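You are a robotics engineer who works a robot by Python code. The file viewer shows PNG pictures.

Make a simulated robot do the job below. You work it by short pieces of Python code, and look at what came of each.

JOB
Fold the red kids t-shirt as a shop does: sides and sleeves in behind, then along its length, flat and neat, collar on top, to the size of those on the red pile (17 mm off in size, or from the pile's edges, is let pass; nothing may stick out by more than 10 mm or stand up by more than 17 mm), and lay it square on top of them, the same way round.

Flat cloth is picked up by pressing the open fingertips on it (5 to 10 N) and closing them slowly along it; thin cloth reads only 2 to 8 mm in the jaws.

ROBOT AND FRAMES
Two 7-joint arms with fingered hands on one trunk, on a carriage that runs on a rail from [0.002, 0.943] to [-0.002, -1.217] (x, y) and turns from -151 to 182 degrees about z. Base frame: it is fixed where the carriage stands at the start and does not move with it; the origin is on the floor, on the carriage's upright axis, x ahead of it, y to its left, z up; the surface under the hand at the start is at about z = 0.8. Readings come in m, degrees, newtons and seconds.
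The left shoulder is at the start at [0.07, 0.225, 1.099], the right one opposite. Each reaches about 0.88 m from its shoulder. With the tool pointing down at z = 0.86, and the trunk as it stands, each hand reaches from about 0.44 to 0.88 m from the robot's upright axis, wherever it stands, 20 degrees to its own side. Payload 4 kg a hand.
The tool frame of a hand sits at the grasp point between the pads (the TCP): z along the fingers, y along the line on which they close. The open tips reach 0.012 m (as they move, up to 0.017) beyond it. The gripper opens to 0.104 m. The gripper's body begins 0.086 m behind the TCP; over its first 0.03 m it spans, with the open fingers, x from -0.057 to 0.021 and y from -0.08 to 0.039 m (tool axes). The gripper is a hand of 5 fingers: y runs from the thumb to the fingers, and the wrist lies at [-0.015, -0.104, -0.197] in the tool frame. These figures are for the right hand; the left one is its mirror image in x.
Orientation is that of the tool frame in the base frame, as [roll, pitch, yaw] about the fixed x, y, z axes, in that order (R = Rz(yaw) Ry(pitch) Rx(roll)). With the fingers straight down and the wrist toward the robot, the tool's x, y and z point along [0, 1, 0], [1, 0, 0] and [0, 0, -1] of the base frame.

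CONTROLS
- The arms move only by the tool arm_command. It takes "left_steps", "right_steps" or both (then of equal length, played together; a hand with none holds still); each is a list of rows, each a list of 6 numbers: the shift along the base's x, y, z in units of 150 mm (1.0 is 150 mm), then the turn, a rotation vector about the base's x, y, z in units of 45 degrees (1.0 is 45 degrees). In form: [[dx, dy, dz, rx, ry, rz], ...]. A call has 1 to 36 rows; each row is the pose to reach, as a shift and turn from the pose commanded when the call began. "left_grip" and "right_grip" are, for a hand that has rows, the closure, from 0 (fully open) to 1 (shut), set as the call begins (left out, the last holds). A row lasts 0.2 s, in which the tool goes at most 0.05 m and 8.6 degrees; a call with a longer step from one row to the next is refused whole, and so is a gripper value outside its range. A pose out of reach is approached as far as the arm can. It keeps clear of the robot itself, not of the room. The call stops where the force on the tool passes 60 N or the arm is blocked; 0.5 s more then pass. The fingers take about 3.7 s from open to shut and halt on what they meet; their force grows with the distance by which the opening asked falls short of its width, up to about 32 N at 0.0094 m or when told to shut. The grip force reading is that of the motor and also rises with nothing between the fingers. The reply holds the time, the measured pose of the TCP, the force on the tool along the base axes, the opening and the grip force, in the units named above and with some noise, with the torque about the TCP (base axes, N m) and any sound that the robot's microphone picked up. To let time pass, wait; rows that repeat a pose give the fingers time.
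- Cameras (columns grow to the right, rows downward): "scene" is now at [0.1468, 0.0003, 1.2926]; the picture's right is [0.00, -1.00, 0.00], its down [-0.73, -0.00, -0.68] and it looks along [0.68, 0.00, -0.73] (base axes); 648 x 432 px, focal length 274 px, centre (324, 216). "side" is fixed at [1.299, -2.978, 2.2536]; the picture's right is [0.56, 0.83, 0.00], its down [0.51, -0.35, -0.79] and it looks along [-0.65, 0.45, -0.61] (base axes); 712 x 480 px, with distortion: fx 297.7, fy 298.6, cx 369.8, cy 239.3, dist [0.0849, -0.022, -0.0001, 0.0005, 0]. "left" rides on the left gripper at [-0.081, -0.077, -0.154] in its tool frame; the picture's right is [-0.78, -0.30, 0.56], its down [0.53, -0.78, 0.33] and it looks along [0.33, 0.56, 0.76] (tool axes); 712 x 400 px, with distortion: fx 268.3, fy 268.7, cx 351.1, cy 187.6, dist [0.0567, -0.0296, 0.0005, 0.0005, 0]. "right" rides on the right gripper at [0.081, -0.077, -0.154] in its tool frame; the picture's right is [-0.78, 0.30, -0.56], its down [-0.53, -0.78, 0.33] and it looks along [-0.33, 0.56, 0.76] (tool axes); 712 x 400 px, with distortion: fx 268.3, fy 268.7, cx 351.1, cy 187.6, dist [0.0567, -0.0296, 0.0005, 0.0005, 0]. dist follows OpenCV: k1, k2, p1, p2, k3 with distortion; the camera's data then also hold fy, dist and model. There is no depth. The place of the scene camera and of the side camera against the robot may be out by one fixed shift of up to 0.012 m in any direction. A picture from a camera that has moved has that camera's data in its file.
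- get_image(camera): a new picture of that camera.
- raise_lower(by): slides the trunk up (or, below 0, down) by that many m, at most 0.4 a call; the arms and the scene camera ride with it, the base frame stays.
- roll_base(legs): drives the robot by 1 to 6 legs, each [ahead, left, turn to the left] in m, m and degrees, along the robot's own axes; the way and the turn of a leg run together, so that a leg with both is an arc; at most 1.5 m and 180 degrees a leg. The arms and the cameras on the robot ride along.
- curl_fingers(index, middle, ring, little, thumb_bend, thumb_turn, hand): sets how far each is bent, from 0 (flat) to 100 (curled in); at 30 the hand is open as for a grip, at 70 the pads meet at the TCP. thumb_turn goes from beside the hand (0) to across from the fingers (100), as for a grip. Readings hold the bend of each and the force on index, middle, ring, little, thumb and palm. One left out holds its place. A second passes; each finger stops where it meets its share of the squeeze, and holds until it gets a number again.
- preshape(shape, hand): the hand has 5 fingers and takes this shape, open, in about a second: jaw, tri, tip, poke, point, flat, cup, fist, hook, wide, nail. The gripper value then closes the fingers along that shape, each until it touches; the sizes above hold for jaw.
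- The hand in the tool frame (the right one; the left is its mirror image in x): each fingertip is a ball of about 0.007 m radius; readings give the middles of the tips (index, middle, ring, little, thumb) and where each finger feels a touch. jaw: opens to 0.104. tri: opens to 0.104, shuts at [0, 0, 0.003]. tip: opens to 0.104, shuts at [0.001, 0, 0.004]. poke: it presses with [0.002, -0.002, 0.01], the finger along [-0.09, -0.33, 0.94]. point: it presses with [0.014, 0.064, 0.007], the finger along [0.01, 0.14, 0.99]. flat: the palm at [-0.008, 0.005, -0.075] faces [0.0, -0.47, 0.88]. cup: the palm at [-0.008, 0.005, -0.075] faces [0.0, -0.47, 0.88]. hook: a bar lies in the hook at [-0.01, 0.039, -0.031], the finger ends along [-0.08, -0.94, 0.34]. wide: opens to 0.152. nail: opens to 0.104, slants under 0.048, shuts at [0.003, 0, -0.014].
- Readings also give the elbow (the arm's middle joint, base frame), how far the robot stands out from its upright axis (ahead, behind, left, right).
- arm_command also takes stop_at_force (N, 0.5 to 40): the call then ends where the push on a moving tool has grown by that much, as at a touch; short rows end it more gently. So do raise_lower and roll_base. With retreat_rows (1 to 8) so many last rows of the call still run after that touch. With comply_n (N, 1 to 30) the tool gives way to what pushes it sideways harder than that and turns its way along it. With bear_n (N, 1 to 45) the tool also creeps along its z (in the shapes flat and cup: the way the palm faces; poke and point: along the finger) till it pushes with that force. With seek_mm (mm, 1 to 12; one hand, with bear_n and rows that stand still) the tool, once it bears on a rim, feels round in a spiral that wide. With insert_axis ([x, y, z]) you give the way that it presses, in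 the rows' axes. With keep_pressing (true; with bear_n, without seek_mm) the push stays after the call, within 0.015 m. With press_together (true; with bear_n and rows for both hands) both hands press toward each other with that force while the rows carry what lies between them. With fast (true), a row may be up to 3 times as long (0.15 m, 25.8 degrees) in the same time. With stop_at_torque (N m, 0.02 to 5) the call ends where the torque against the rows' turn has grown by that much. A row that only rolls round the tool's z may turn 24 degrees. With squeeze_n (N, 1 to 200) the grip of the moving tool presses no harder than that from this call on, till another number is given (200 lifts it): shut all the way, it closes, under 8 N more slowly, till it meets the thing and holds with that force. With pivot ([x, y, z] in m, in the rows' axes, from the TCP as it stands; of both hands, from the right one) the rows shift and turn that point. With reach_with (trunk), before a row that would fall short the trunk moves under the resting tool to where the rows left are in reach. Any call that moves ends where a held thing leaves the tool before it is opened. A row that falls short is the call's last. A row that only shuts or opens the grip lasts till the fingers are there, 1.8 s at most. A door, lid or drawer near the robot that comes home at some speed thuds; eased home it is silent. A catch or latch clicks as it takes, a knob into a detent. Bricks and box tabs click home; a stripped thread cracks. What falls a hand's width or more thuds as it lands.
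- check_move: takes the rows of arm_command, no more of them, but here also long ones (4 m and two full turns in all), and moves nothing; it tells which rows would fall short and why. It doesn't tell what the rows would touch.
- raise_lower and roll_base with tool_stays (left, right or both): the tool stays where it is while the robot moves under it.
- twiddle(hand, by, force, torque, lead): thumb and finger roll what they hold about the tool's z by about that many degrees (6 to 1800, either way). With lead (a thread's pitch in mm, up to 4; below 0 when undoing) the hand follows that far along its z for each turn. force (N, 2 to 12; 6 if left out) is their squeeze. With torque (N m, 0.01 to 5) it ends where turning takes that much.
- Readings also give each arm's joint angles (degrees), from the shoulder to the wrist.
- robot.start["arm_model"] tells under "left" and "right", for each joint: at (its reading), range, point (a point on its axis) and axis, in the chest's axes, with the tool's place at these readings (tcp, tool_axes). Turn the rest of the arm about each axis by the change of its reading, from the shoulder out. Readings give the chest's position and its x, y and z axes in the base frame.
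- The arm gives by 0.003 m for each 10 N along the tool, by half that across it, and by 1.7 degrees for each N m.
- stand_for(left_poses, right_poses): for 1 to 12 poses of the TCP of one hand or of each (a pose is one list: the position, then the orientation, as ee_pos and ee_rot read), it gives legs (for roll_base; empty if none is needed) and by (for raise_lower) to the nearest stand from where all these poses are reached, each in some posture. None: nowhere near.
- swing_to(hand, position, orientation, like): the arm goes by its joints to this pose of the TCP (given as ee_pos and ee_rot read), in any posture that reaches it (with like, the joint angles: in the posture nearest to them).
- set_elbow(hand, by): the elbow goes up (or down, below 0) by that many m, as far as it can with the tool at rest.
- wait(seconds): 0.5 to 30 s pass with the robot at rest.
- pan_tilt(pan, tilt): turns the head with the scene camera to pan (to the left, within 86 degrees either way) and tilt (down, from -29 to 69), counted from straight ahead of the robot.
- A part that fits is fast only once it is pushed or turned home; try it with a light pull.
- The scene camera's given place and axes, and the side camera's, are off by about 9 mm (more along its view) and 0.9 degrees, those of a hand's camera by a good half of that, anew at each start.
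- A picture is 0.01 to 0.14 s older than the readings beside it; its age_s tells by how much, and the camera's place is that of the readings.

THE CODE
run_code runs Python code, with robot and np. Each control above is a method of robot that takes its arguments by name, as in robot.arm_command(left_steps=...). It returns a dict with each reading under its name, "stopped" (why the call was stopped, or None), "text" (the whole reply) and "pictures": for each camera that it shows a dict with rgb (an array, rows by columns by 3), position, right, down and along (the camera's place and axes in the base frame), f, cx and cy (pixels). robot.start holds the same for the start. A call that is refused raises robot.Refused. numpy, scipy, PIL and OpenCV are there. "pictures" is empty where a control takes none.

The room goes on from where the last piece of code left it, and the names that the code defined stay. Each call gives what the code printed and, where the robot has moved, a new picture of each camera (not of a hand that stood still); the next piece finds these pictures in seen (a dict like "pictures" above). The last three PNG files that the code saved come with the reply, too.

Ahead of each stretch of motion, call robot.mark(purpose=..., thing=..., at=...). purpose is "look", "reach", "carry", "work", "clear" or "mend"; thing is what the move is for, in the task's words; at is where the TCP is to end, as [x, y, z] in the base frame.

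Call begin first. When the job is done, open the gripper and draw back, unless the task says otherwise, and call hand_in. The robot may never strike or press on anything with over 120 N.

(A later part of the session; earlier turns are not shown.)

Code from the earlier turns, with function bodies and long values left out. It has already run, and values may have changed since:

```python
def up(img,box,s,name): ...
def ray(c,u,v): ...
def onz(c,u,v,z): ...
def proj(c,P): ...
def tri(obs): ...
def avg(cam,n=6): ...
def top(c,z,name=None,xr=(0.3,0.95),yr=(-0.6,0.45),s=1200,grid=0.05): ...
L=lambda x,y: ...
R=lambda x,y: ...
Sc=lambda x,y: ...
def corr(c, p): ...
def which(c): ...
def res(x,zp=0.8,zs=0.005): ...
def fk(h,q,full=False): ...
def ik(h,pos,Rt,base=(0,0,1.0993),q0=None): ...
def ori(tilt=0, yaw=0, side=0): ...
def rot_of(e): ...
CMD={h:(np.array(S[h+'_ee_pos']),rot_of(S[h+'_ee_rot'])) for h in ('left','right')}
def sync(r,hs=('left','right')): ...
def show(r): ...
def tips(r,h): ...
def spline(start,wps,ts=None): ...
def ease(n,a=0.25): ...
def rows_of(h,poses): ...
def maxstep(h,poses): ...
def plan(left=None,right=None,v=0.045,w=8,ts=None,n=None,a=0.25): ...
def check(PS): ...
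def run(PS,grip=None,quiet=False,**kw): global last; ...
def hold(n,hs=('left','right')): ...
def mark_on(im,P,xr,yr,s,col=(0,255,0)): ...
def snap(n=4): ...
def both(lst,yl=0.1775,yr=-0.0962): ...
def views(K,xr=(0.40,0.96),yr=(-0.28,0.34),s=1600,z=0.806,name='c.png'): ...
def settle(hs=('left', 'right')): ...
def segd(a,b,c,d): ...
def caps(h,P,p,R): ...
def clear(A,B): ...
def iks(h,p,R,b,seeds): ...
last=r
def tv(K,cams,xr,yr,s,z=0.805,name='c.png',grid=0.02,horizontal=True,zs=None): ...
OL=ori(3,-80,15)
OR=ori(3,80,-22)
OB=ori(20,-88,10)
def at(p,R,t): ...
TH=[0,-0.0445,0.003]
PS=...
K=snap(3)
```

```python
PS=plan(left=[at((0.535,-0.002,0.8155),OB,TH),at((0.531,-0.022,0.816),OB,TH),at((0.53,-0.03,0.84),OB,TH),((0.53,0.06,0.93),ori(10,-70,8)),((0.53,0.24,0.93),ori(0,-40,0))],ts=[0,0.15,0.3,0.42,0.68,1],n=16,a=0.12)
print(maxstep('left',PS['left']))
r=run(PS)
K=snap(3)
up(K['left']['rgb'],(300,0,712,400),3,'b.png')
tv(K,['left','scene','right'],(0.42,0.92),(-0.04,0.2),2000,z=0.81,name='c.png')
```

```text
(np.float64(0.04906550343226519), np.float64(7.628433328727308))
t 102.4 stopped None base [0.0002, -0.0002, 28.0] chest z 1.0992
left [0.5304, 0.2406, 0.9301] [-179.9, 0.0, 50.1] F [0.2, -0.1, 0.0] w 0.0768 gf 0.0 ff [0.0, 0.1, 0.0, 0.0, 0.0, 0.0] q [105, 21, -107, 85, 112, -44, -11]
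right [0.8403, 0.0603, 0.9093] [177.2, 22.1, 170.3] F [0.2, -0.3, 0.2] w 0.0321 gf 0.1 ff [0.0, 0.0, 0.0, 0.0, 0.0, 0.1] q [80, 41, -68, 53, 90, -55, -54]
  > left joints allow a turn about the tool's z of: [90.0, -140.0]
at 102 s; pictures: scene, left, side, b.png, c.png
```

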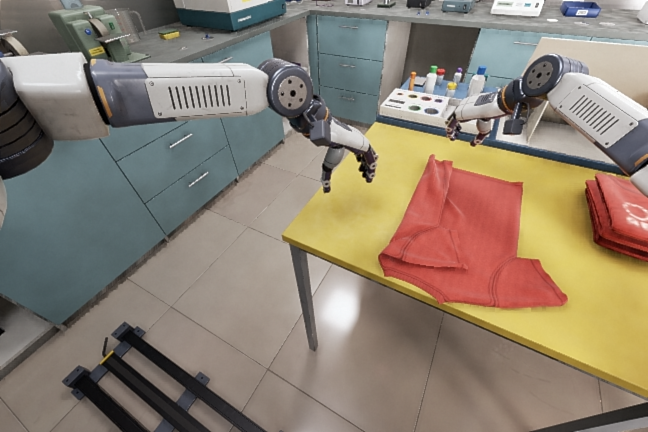

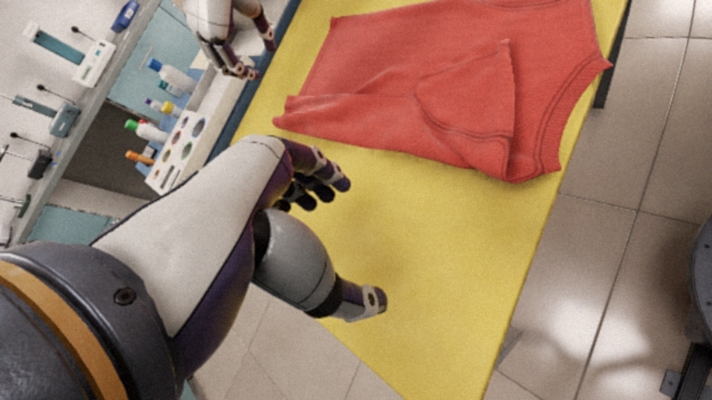

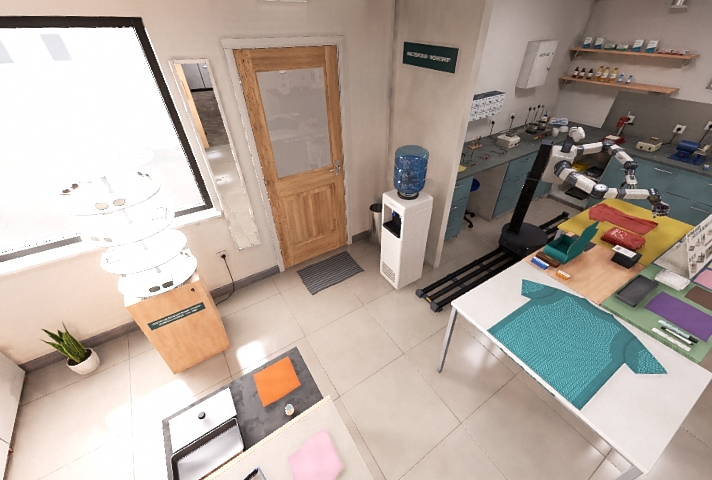

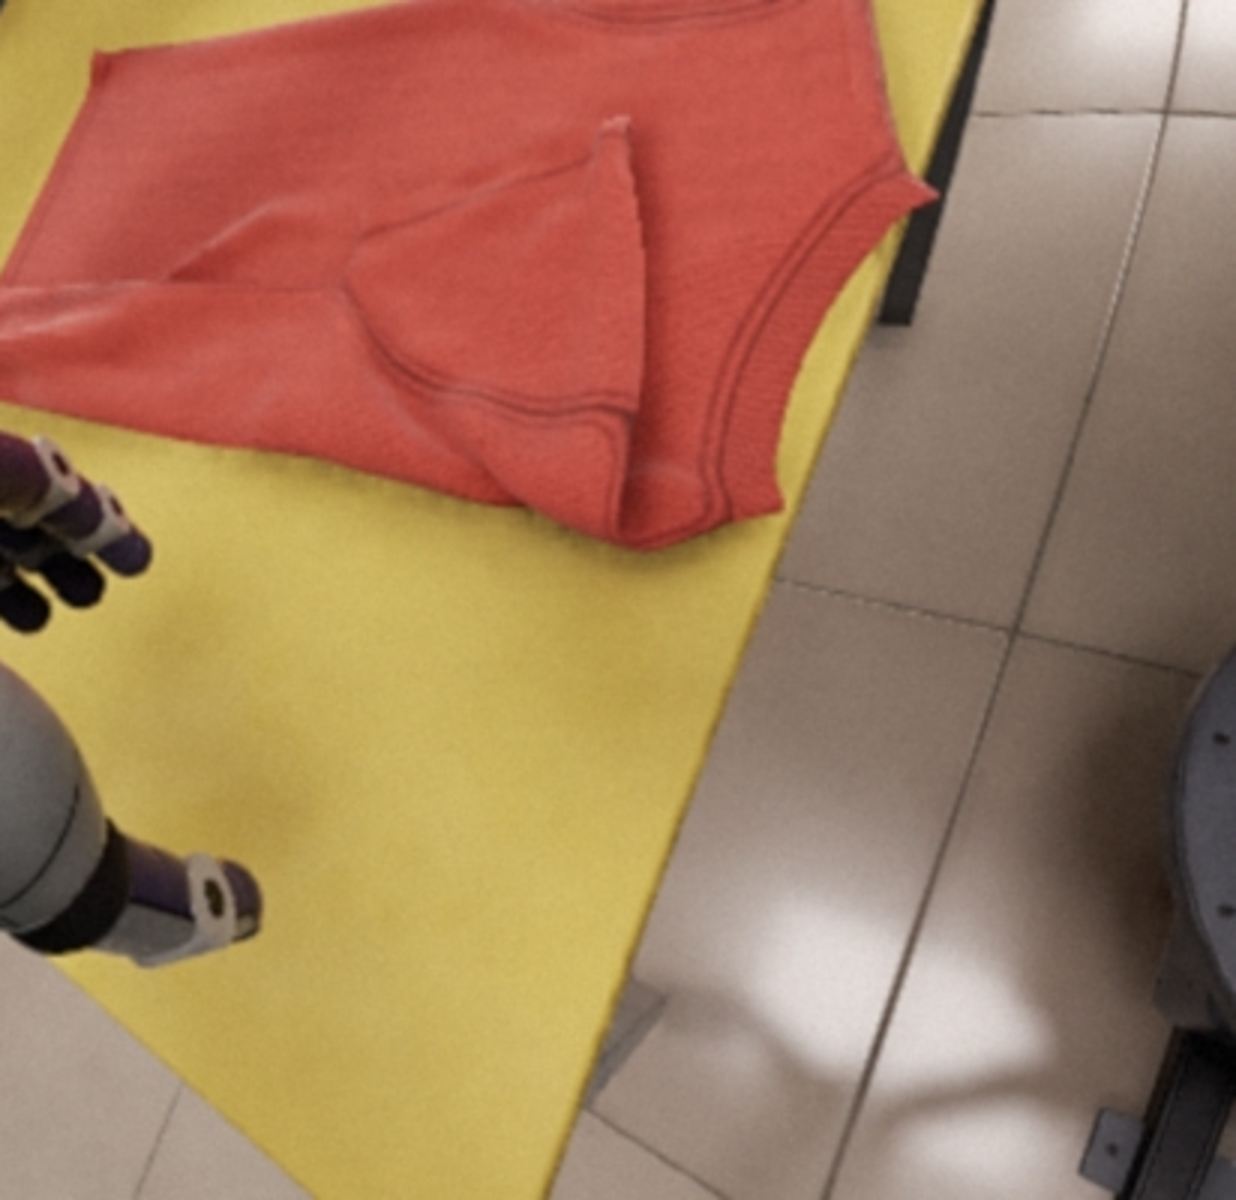

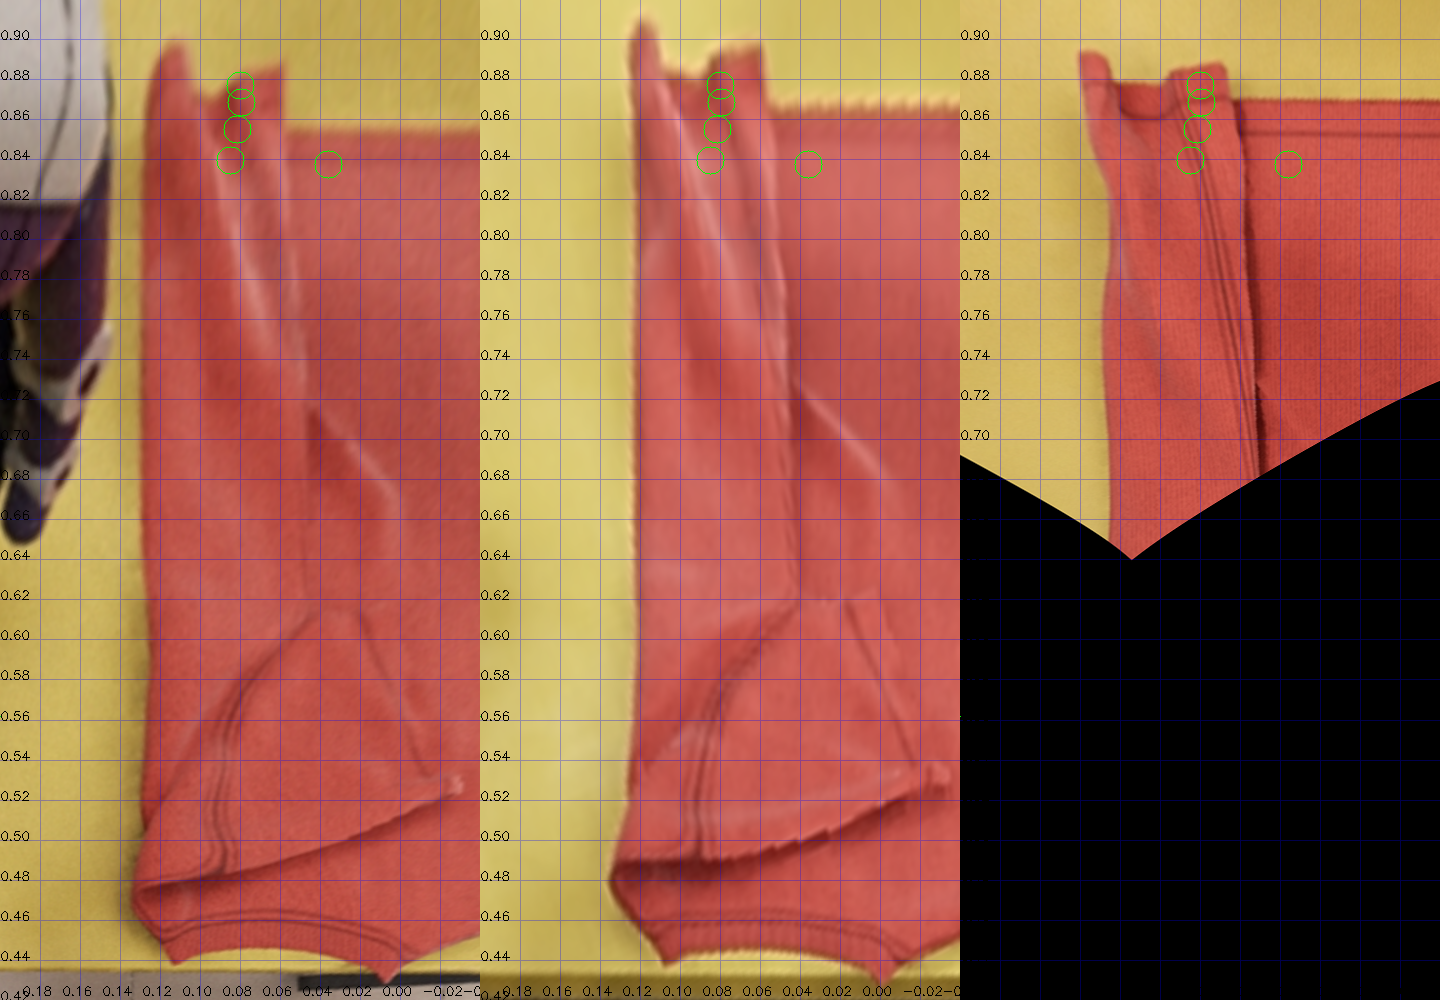

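```python
robot.mark(purpose='work',thing='press the left fold of the red kids t-shirt flat',at=[0.818,0.122,0.813])
OL2=ori(0,-8);OR2=ori(0,5)
PS=plan(left=[((0.532,0.15,0.895),ori(0,-18)),((0.532,0.108,0.85),OL2)],right=[((0.825,0.07,0.885),ori(1,30,-7)),((0.818,0.082,0.85),OR2)])
check(PS)
r=run(PS,grip=0.28,quiet=True)
PS=plan(left=[((0.532,0.110,0.83),OL2),((0.532,0.117,0.8155),OL2)],right=[((0.818,0.093,0.83),OR2),((0.818,0.116,0.8155),OR2)],n=5)
r=run(PS,quiet=True)
PS=plan(left=[((0.532,0.119,0.8135),OL2)],right=[((0.816,0.124,0.8135),OR2)],n=5)
r=run(PS,bear_n=6)
K=snap(3)
tv(K,['left','scene','right'],(0.42,0.92),(-0.04,0.2),2000,z=0.81,name='c.png')
```

```text
13 rows: every row is in reach
left fingertips at the last pose, as now bent (base frame): [[0.576, 0.096, 0.846], [0.578, 0.113, 0.846], [0.581, 0.13, 0.85], [0.585, 0.144, 0.864], [0.487, 0.115, 0.847]]
right fingertips at the last pose, as now bent (base frame): [[0.841, 0.091, 0.845], [0.842, 0.074, 0.845], [0.844, 0.058, 0.849], [0.848, 0.043, 0.861], [0.793, 0.08, 0.846]]
t 108.5 stopped None base [0.0002, -0.0002, 28.0] chest z 1.1005
left [0.5324, 0.1176, 0.8149] [179.6, 0.1, 81.9] F [1.2, -1.4, 6.1] w 0.0618 gf 0.9 ff [0.1, 0.0, 0.1, 0.0, 0.0, 0.0] q [100, 1, -116, 91, 60, -45, 74]
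right [0.8159, 0.1233, 0.8151] [179.6, -0.1, 95.2] F [0.1, -1.8, 6.4] w 0.0744 gf 0.0 ff [0.1, 0.1, 0.0, 0.0, 0.1, 0.0] q [77, 26, -80, 51, 48, -62, 55]
  > left joints allow a turn about the tool's z of: [20.0, -80.0]
  > right joints allow a turn about the tool's z of: [40.0, -60.0]
at 109 s; pictures: scene, right, left, side, c.png
```

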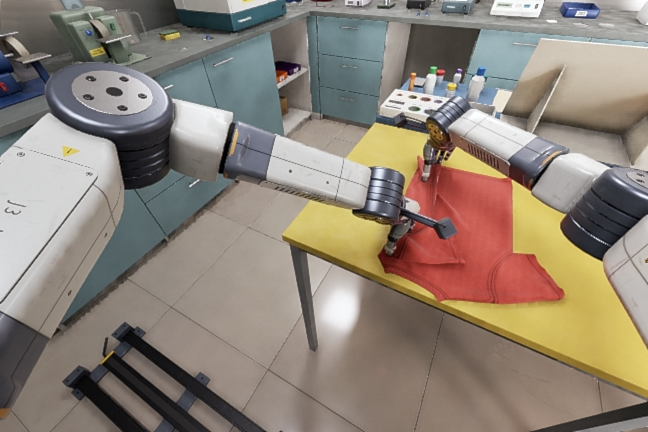

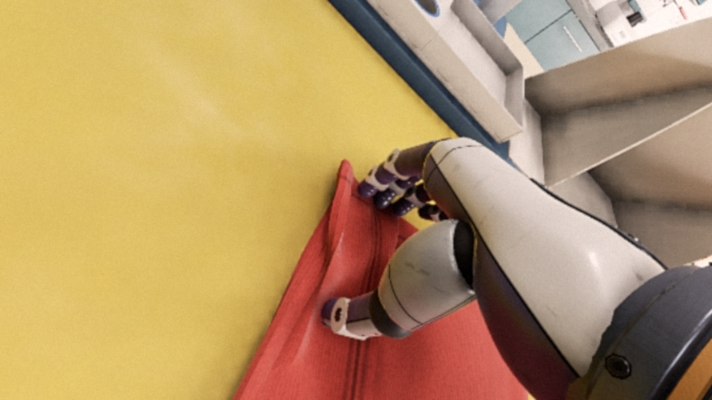

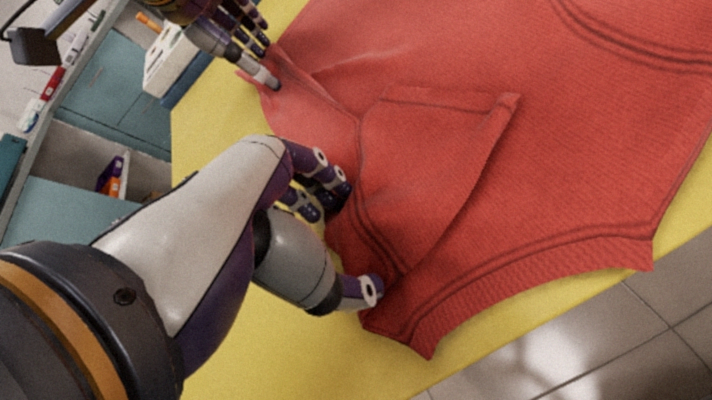

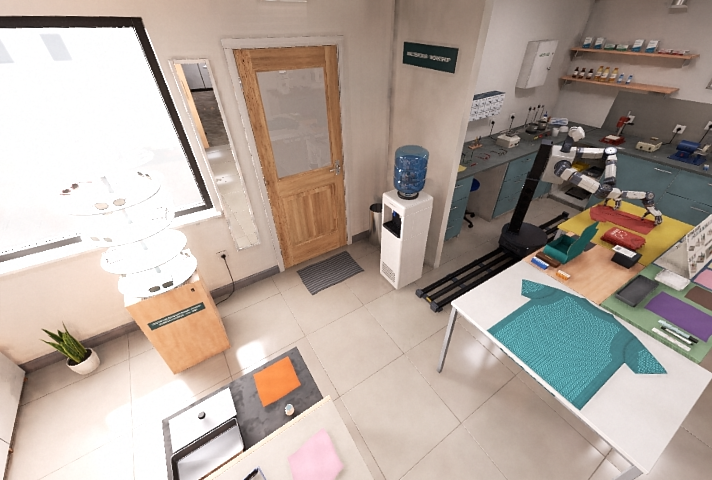

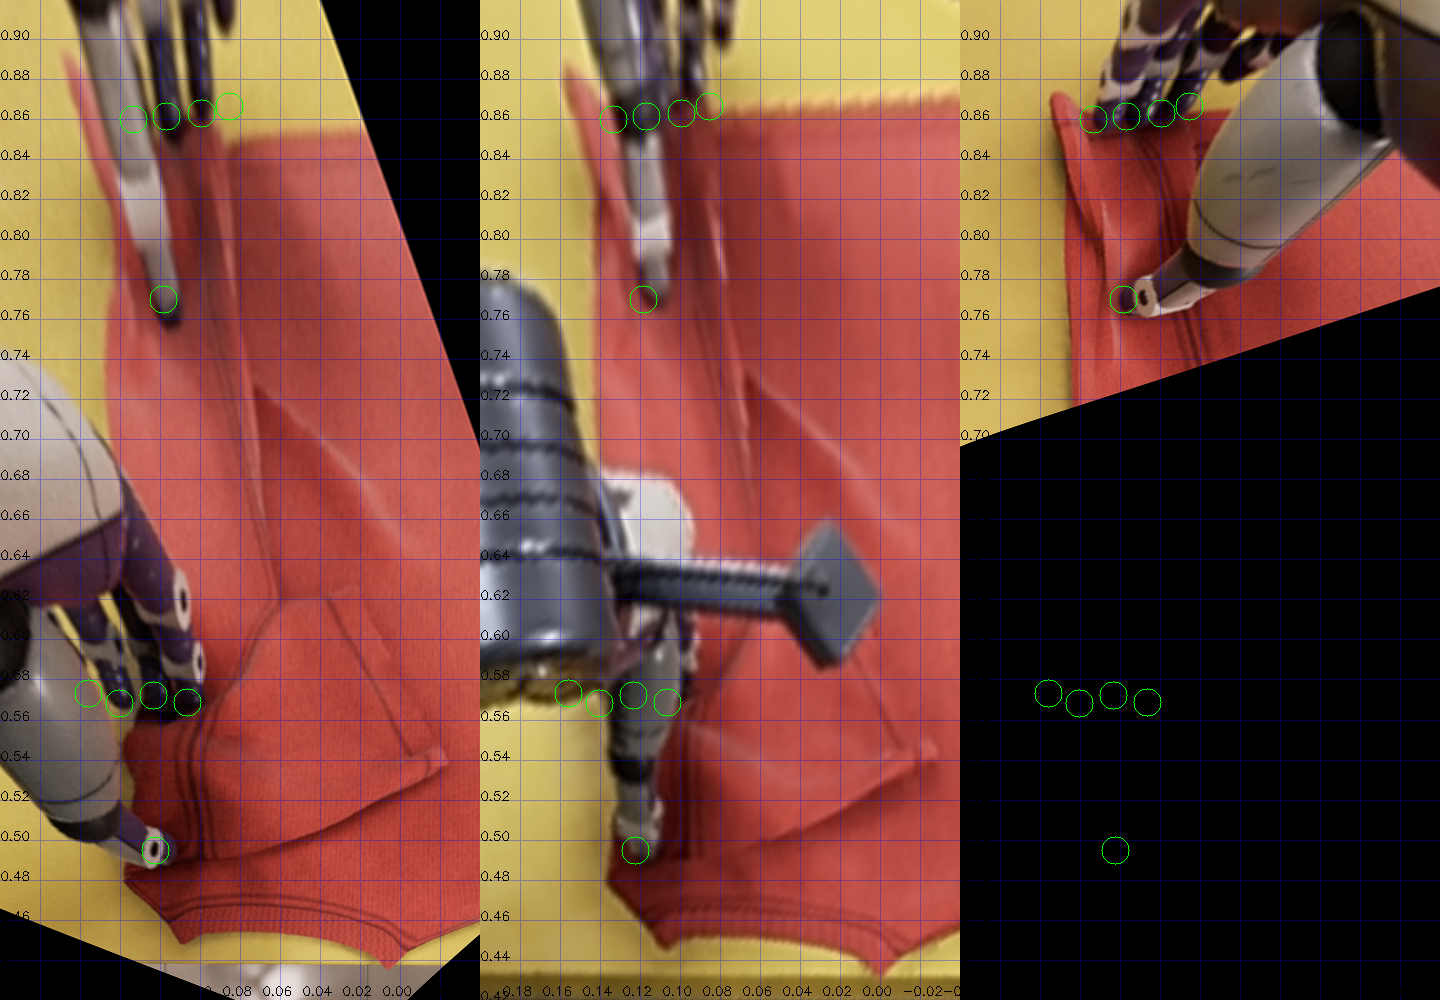

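```python
robot.mark(purpose='clear',thing='left fold of the red kids t-shirt',at=[0.80,0.06,0.92])
CMD['left']=(np.array(last['left_ee_pos'])-[0,0,0.002],OL2);CMD['right']=(np.array(last['right_ee_pos'])-[0,0,0.002],OR2)
PS=plan(left=[((0.532,0.12,0.85),OL2),((0.53,0.22,0.93),ori(0,-30))],right=[((0.816,0.122,0.85),OR2),((0.83,0.02,0.93),ori(5,5))],v=0.04)
r=run(PS)
K=snap(3)
views(K,name='a.png')
tv(K,['left','right'],(0.42,0.92),(-0.14,0.2),2000,z=0.81,name='c.png')
```

```text
t 109.7 stopped stopped in row 4 (left hand): the held thing left the tool; the commanded pose is now the measured one base [0.0002, -0.0002, 28.0] chest z 1.099
left [0.5309, 0.1357, 0.8786] [-179.9, -0.2, 79.3] F [0.2, 0.0, -0.1] w 0.0765 gf 0.0 ff [0.0, 0.0, 0.0, 0.1, 0.0, 0.0] q [107, 6, -113, 94, 71, -45, 63]
right [0.8178, 0.1092, 0.8786] [179.3, -0.3, 95.1] F [0.2, -0.1, 0.1] w 0.0744 gf 0.0 ff [0.0, 0.0, 0.0, 0.0, 0.1, 0.1] q [82, 30, -77, 56, 50, -69, 53]
  > left joints allow a turn about the tool's z of: [120.0, -90.0]
  > right joints allow a turn about the tool's z of: [50.0, -70.0]
  > stopped in row 4 (left hand): the held thing left the tool; the commanded pose is now the measured one
at 110 s; pictures: scene, right, left, side, a.png, c.png
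```

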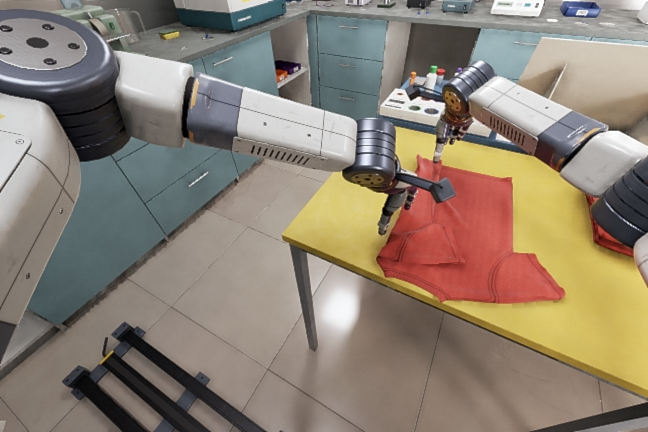

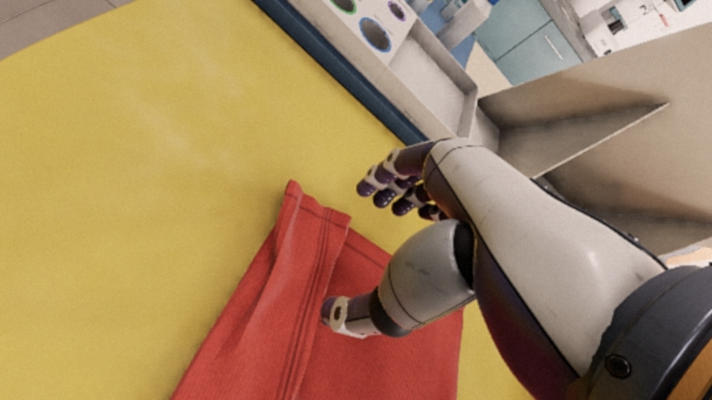

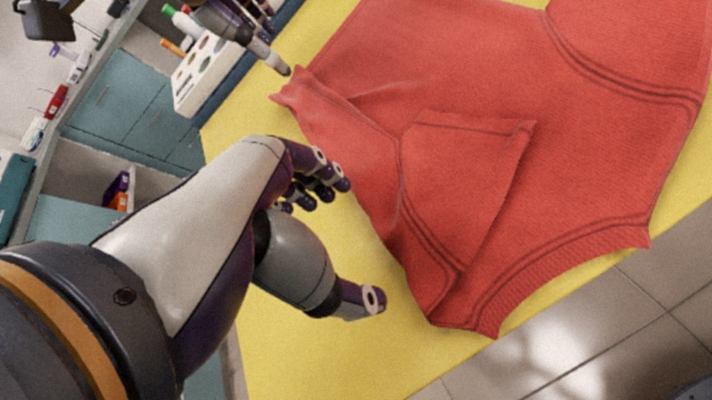

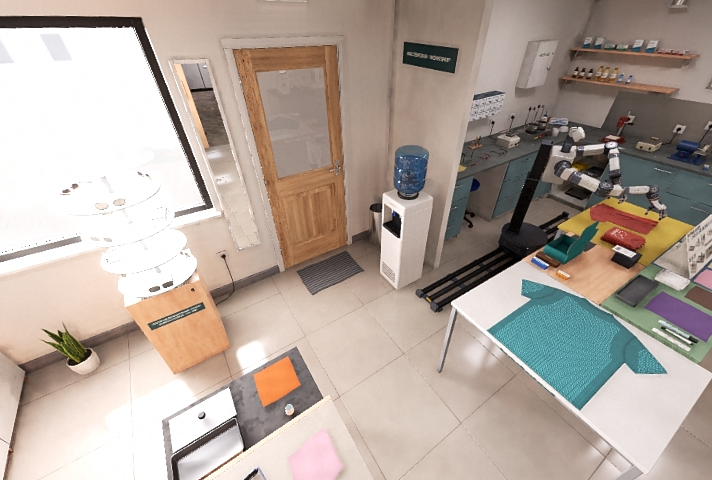

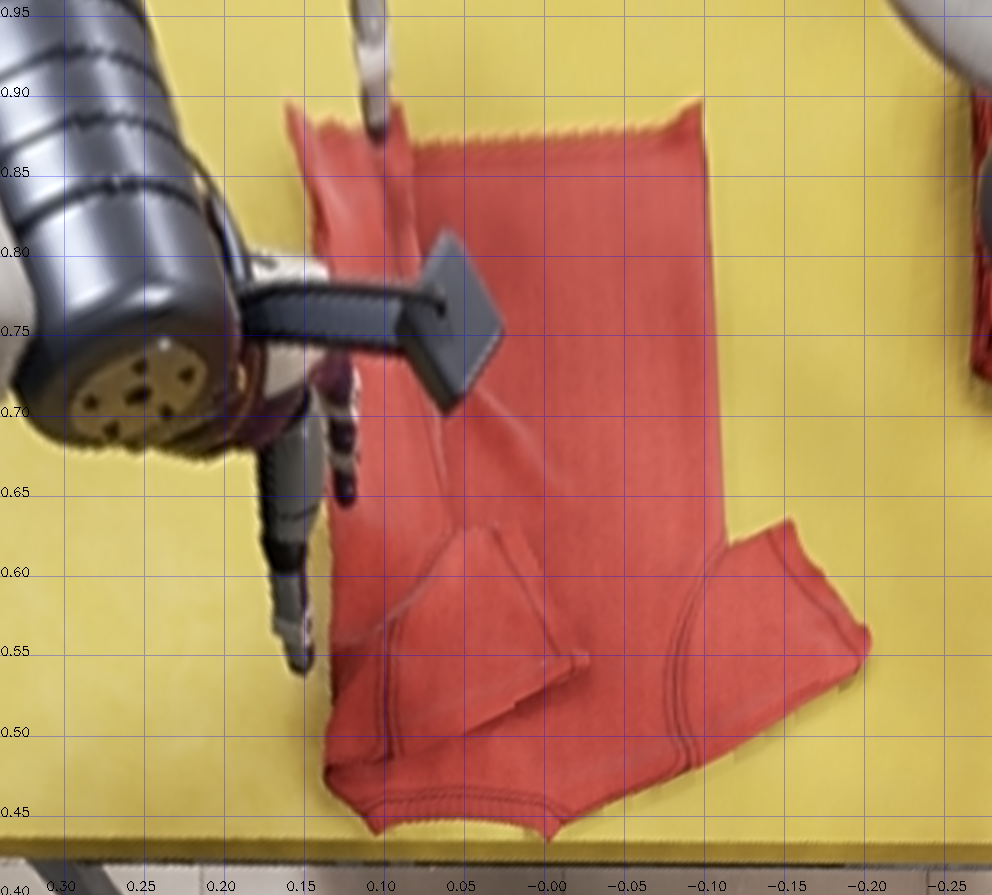

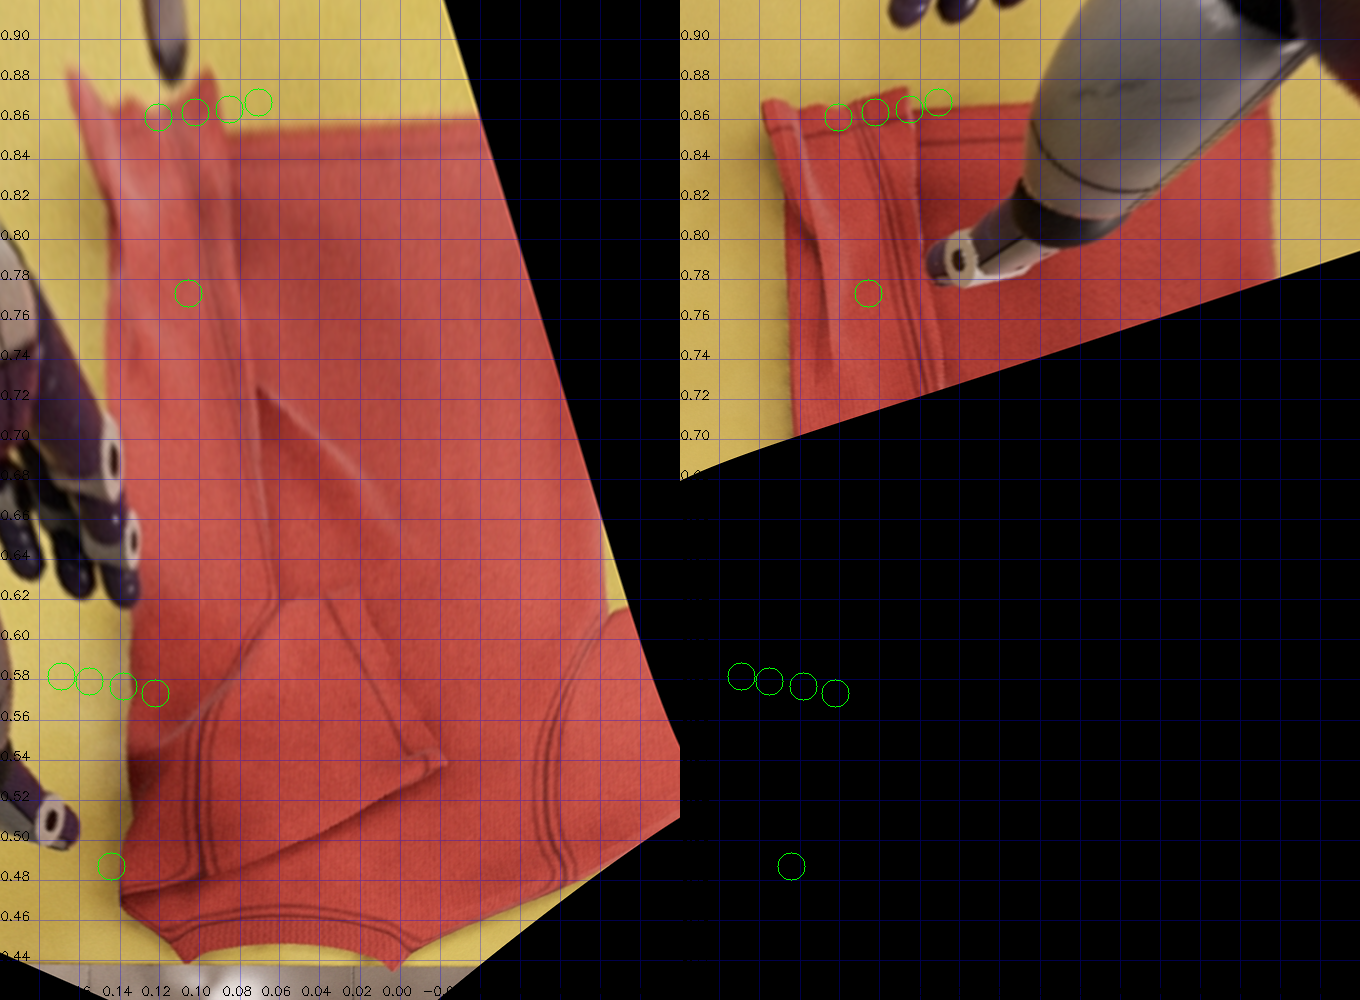

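```python
robot.mark(purpose='work',thing='smooth the pleat at the hem of the red kids t-shirt',at=[0.81,0.08,0.82])
OR3=ori(-3,5)
PS=plan(right=[((0.808,0.124,0.84),OR3),((0.808,0.121,0.822),OR3),((0.810,0.105,0.8215),OR3),((0.812,0.080,0.8215),OR3)],v=0.015)
check(PS)
r=run(PS)
print(tips(r,'right').round(4))
K=snap(3)
up(K['right']['rgb'],(200,120,450,400),4,'a.png')
tv(K,['left','right','scene'],(0.68,0.92),(0.0,0.2),2200,z=0.81,name='c.png')
```

```text
10 rows: every row is in reach
right fingertips at the last pose, as now bent (base frame): [[0.856, 0.091, 0.815], [0.858, 0.073, 0.815], [0.86, 0.056, 0.819], [0.863, 0.042, 0.833], [0.767, 0.076, 0.821]]
t 112.1 stopped None base [0.0002, -0.0002, 28.0] chest z 1.099
left [0.5311, 0.1357, 0.8785] [-179.9, -0.2, 79.3] F [0.3, 0.1, -0.1] w 0.0768 gf 0.0 ff [0.0, 0.0, 0.0, 0.0, 0.0, 0.1] q [107, 6, -113, 94, 71, -45, 63]
right [0.8127, 0.0795, 0.8216] [-176.8, 0.1, 95.1] F [0.1, -0.1, 0.1] w 0.0744 gf 0.0 ff [0.1, 0.0, 0.0, 0.0, 0.0, 0.0] q [76, 33, -75, 56, 51, -66, 51]
  > right joints allow a turn about the tool's z of: [50.0, -60.0]
[[0.8556 0.0908 0.8153]
 [0.8582 0.0726 0.8149]
 [0.8599 0.0553 0.819 ]
 [0.8643 0.0415 0.8334]
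 [0.768  0.0758 0.8211]]
at 112 s; pictures: scene, right, side, a.png, c.png
```

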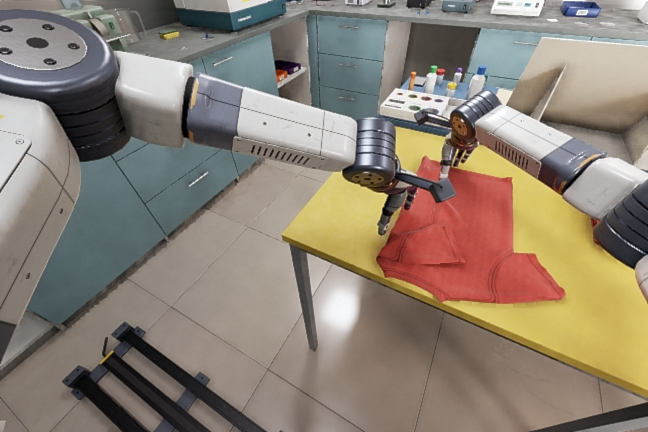

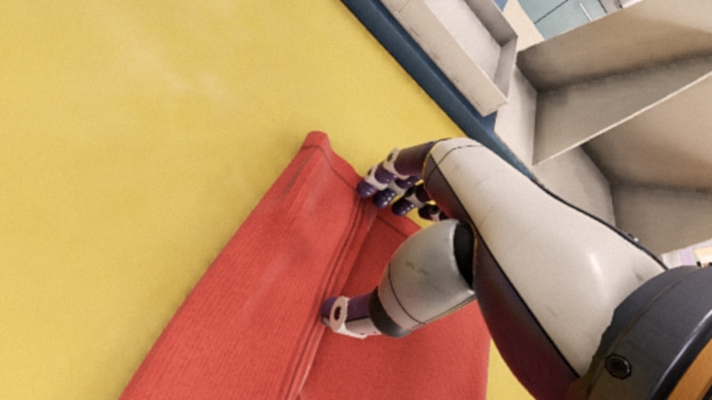

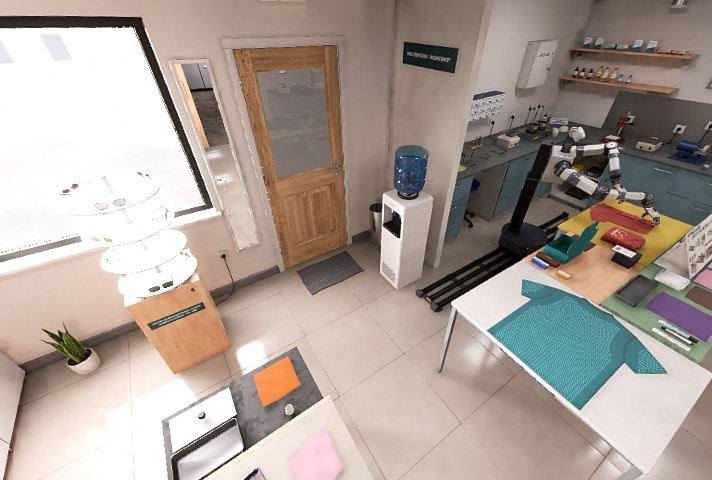

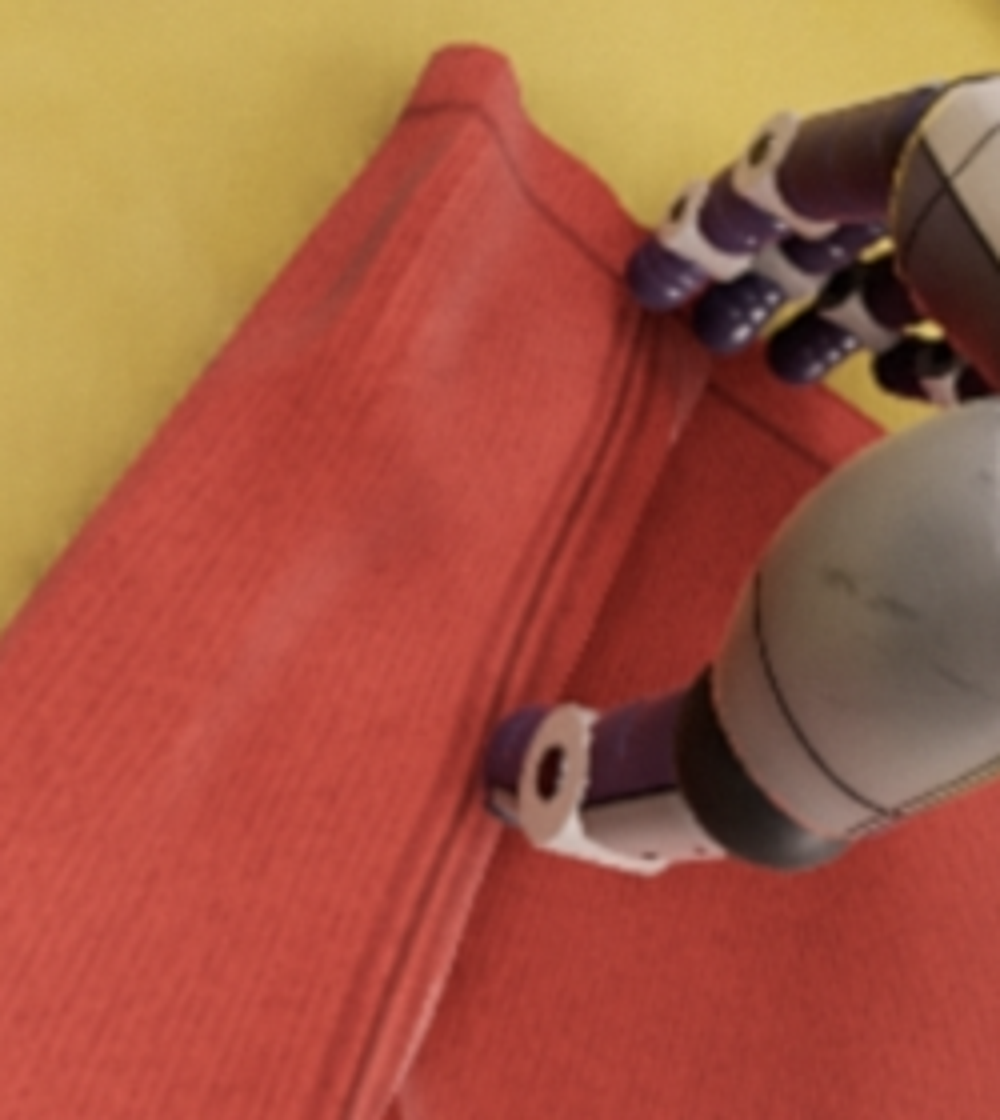

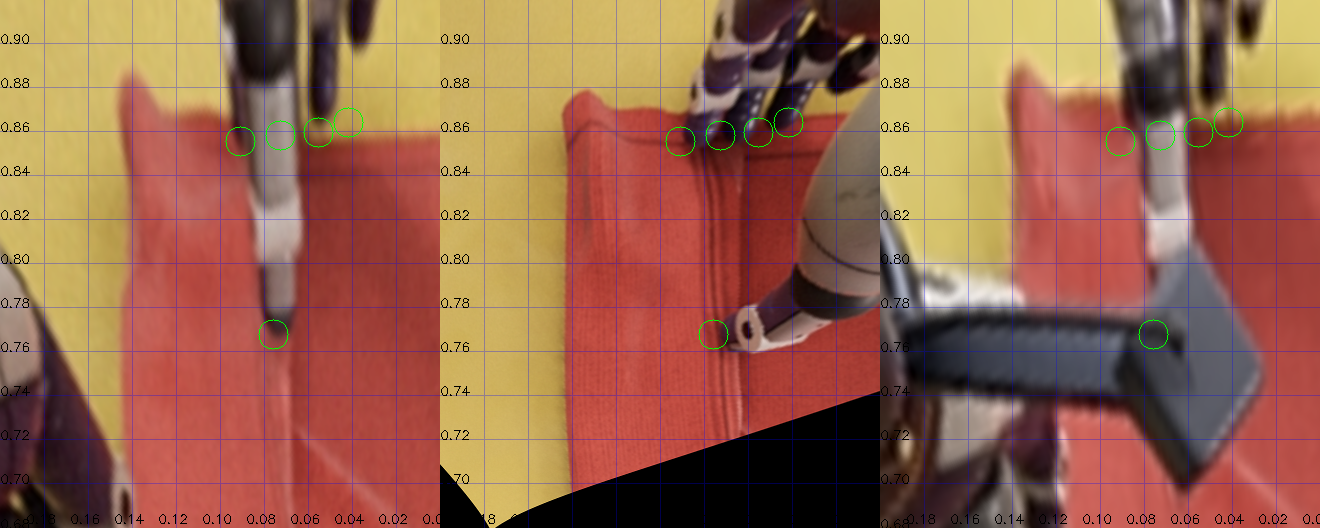

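```python
robot.mark(purpose='reach',thing='right sleeve and hem corner of the red kids t-shirt',at=[0.575,-0.175,0.84])
OL=ori(4.5,-80,15);OR=ori(2.5,80,-22)
PS=plan(left=[((0.55,0.06,0.895),ori(2,-45,7)),((0.575,-0.025,0.885),OL)],right=[((0.82,0.068,0.86),ori(-1,20,-5)),((0.85,0.068,0.885),OR)],ts=[0,0.4,1])
check(PS)
r=run(PS,grip=0.71,quiet=True)
a=np.radians(r['robot x, y, heading'][2])
r=robot.roll_base(legs=[[float(-0.15*np.sin(a)),float(-0.15*np.cos(a)),0]]);last=r;show(r)
sync(r)
K=snap(3)
tv(K,['left','scene'],(0.48,0.68),(-0.24,-0.06),3000,name='a.png')
tv(K,['right','scene'],(0.74,0.94),(-0.16,0.02),3000,name='b.png')
views(K)
```

```text
20 rows: every row is in reach
left fingertips at the last pose, as now bent (base frame): [[0.577, -0.069, 0.883], [0.594, -0.067, 0.887], [0.609, -0.065, 0.895], [0.618, -0.06, 0.911], [0.569, 0.02, 0.878]]
right fingertips at the last pose, as now bent (base frame): [[0.852, 0.113, 0.88], [0.869, 0.111, 0.887], [0.883, 0.108, 0.897], [0.891, 0.108, 0.915], [0.844, 0.024, 0.88]]
t 118.6 stopped None base [0.0027, -0.1516, 28.1] chest z 1.0973
left [0.5752, -0.1747, 0.8848] [175.4, -15.1, 10.0] F [0.3, 0.0, 0.0] w 0.0288 gf 0.1 ff [0.0, 0.1, 0.0, 0.0, 0.1, 0.0] q [86, -12, -89, 63, 101, -48, -45]
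right [0.8501, -0.0817, 0.8845] [177.6, 22.0, 170.2] F [0.2, -0.2, 0.3] w 0.0309 gf 0.0 ff [0.0, 0.0, 0.0, 0.0, 0.0, 0.0] q [78, 37, -66, 47, 89, -54, -58]
at 119 s; pictures: scene, right, left, side, a.png, b.png, c.png
```

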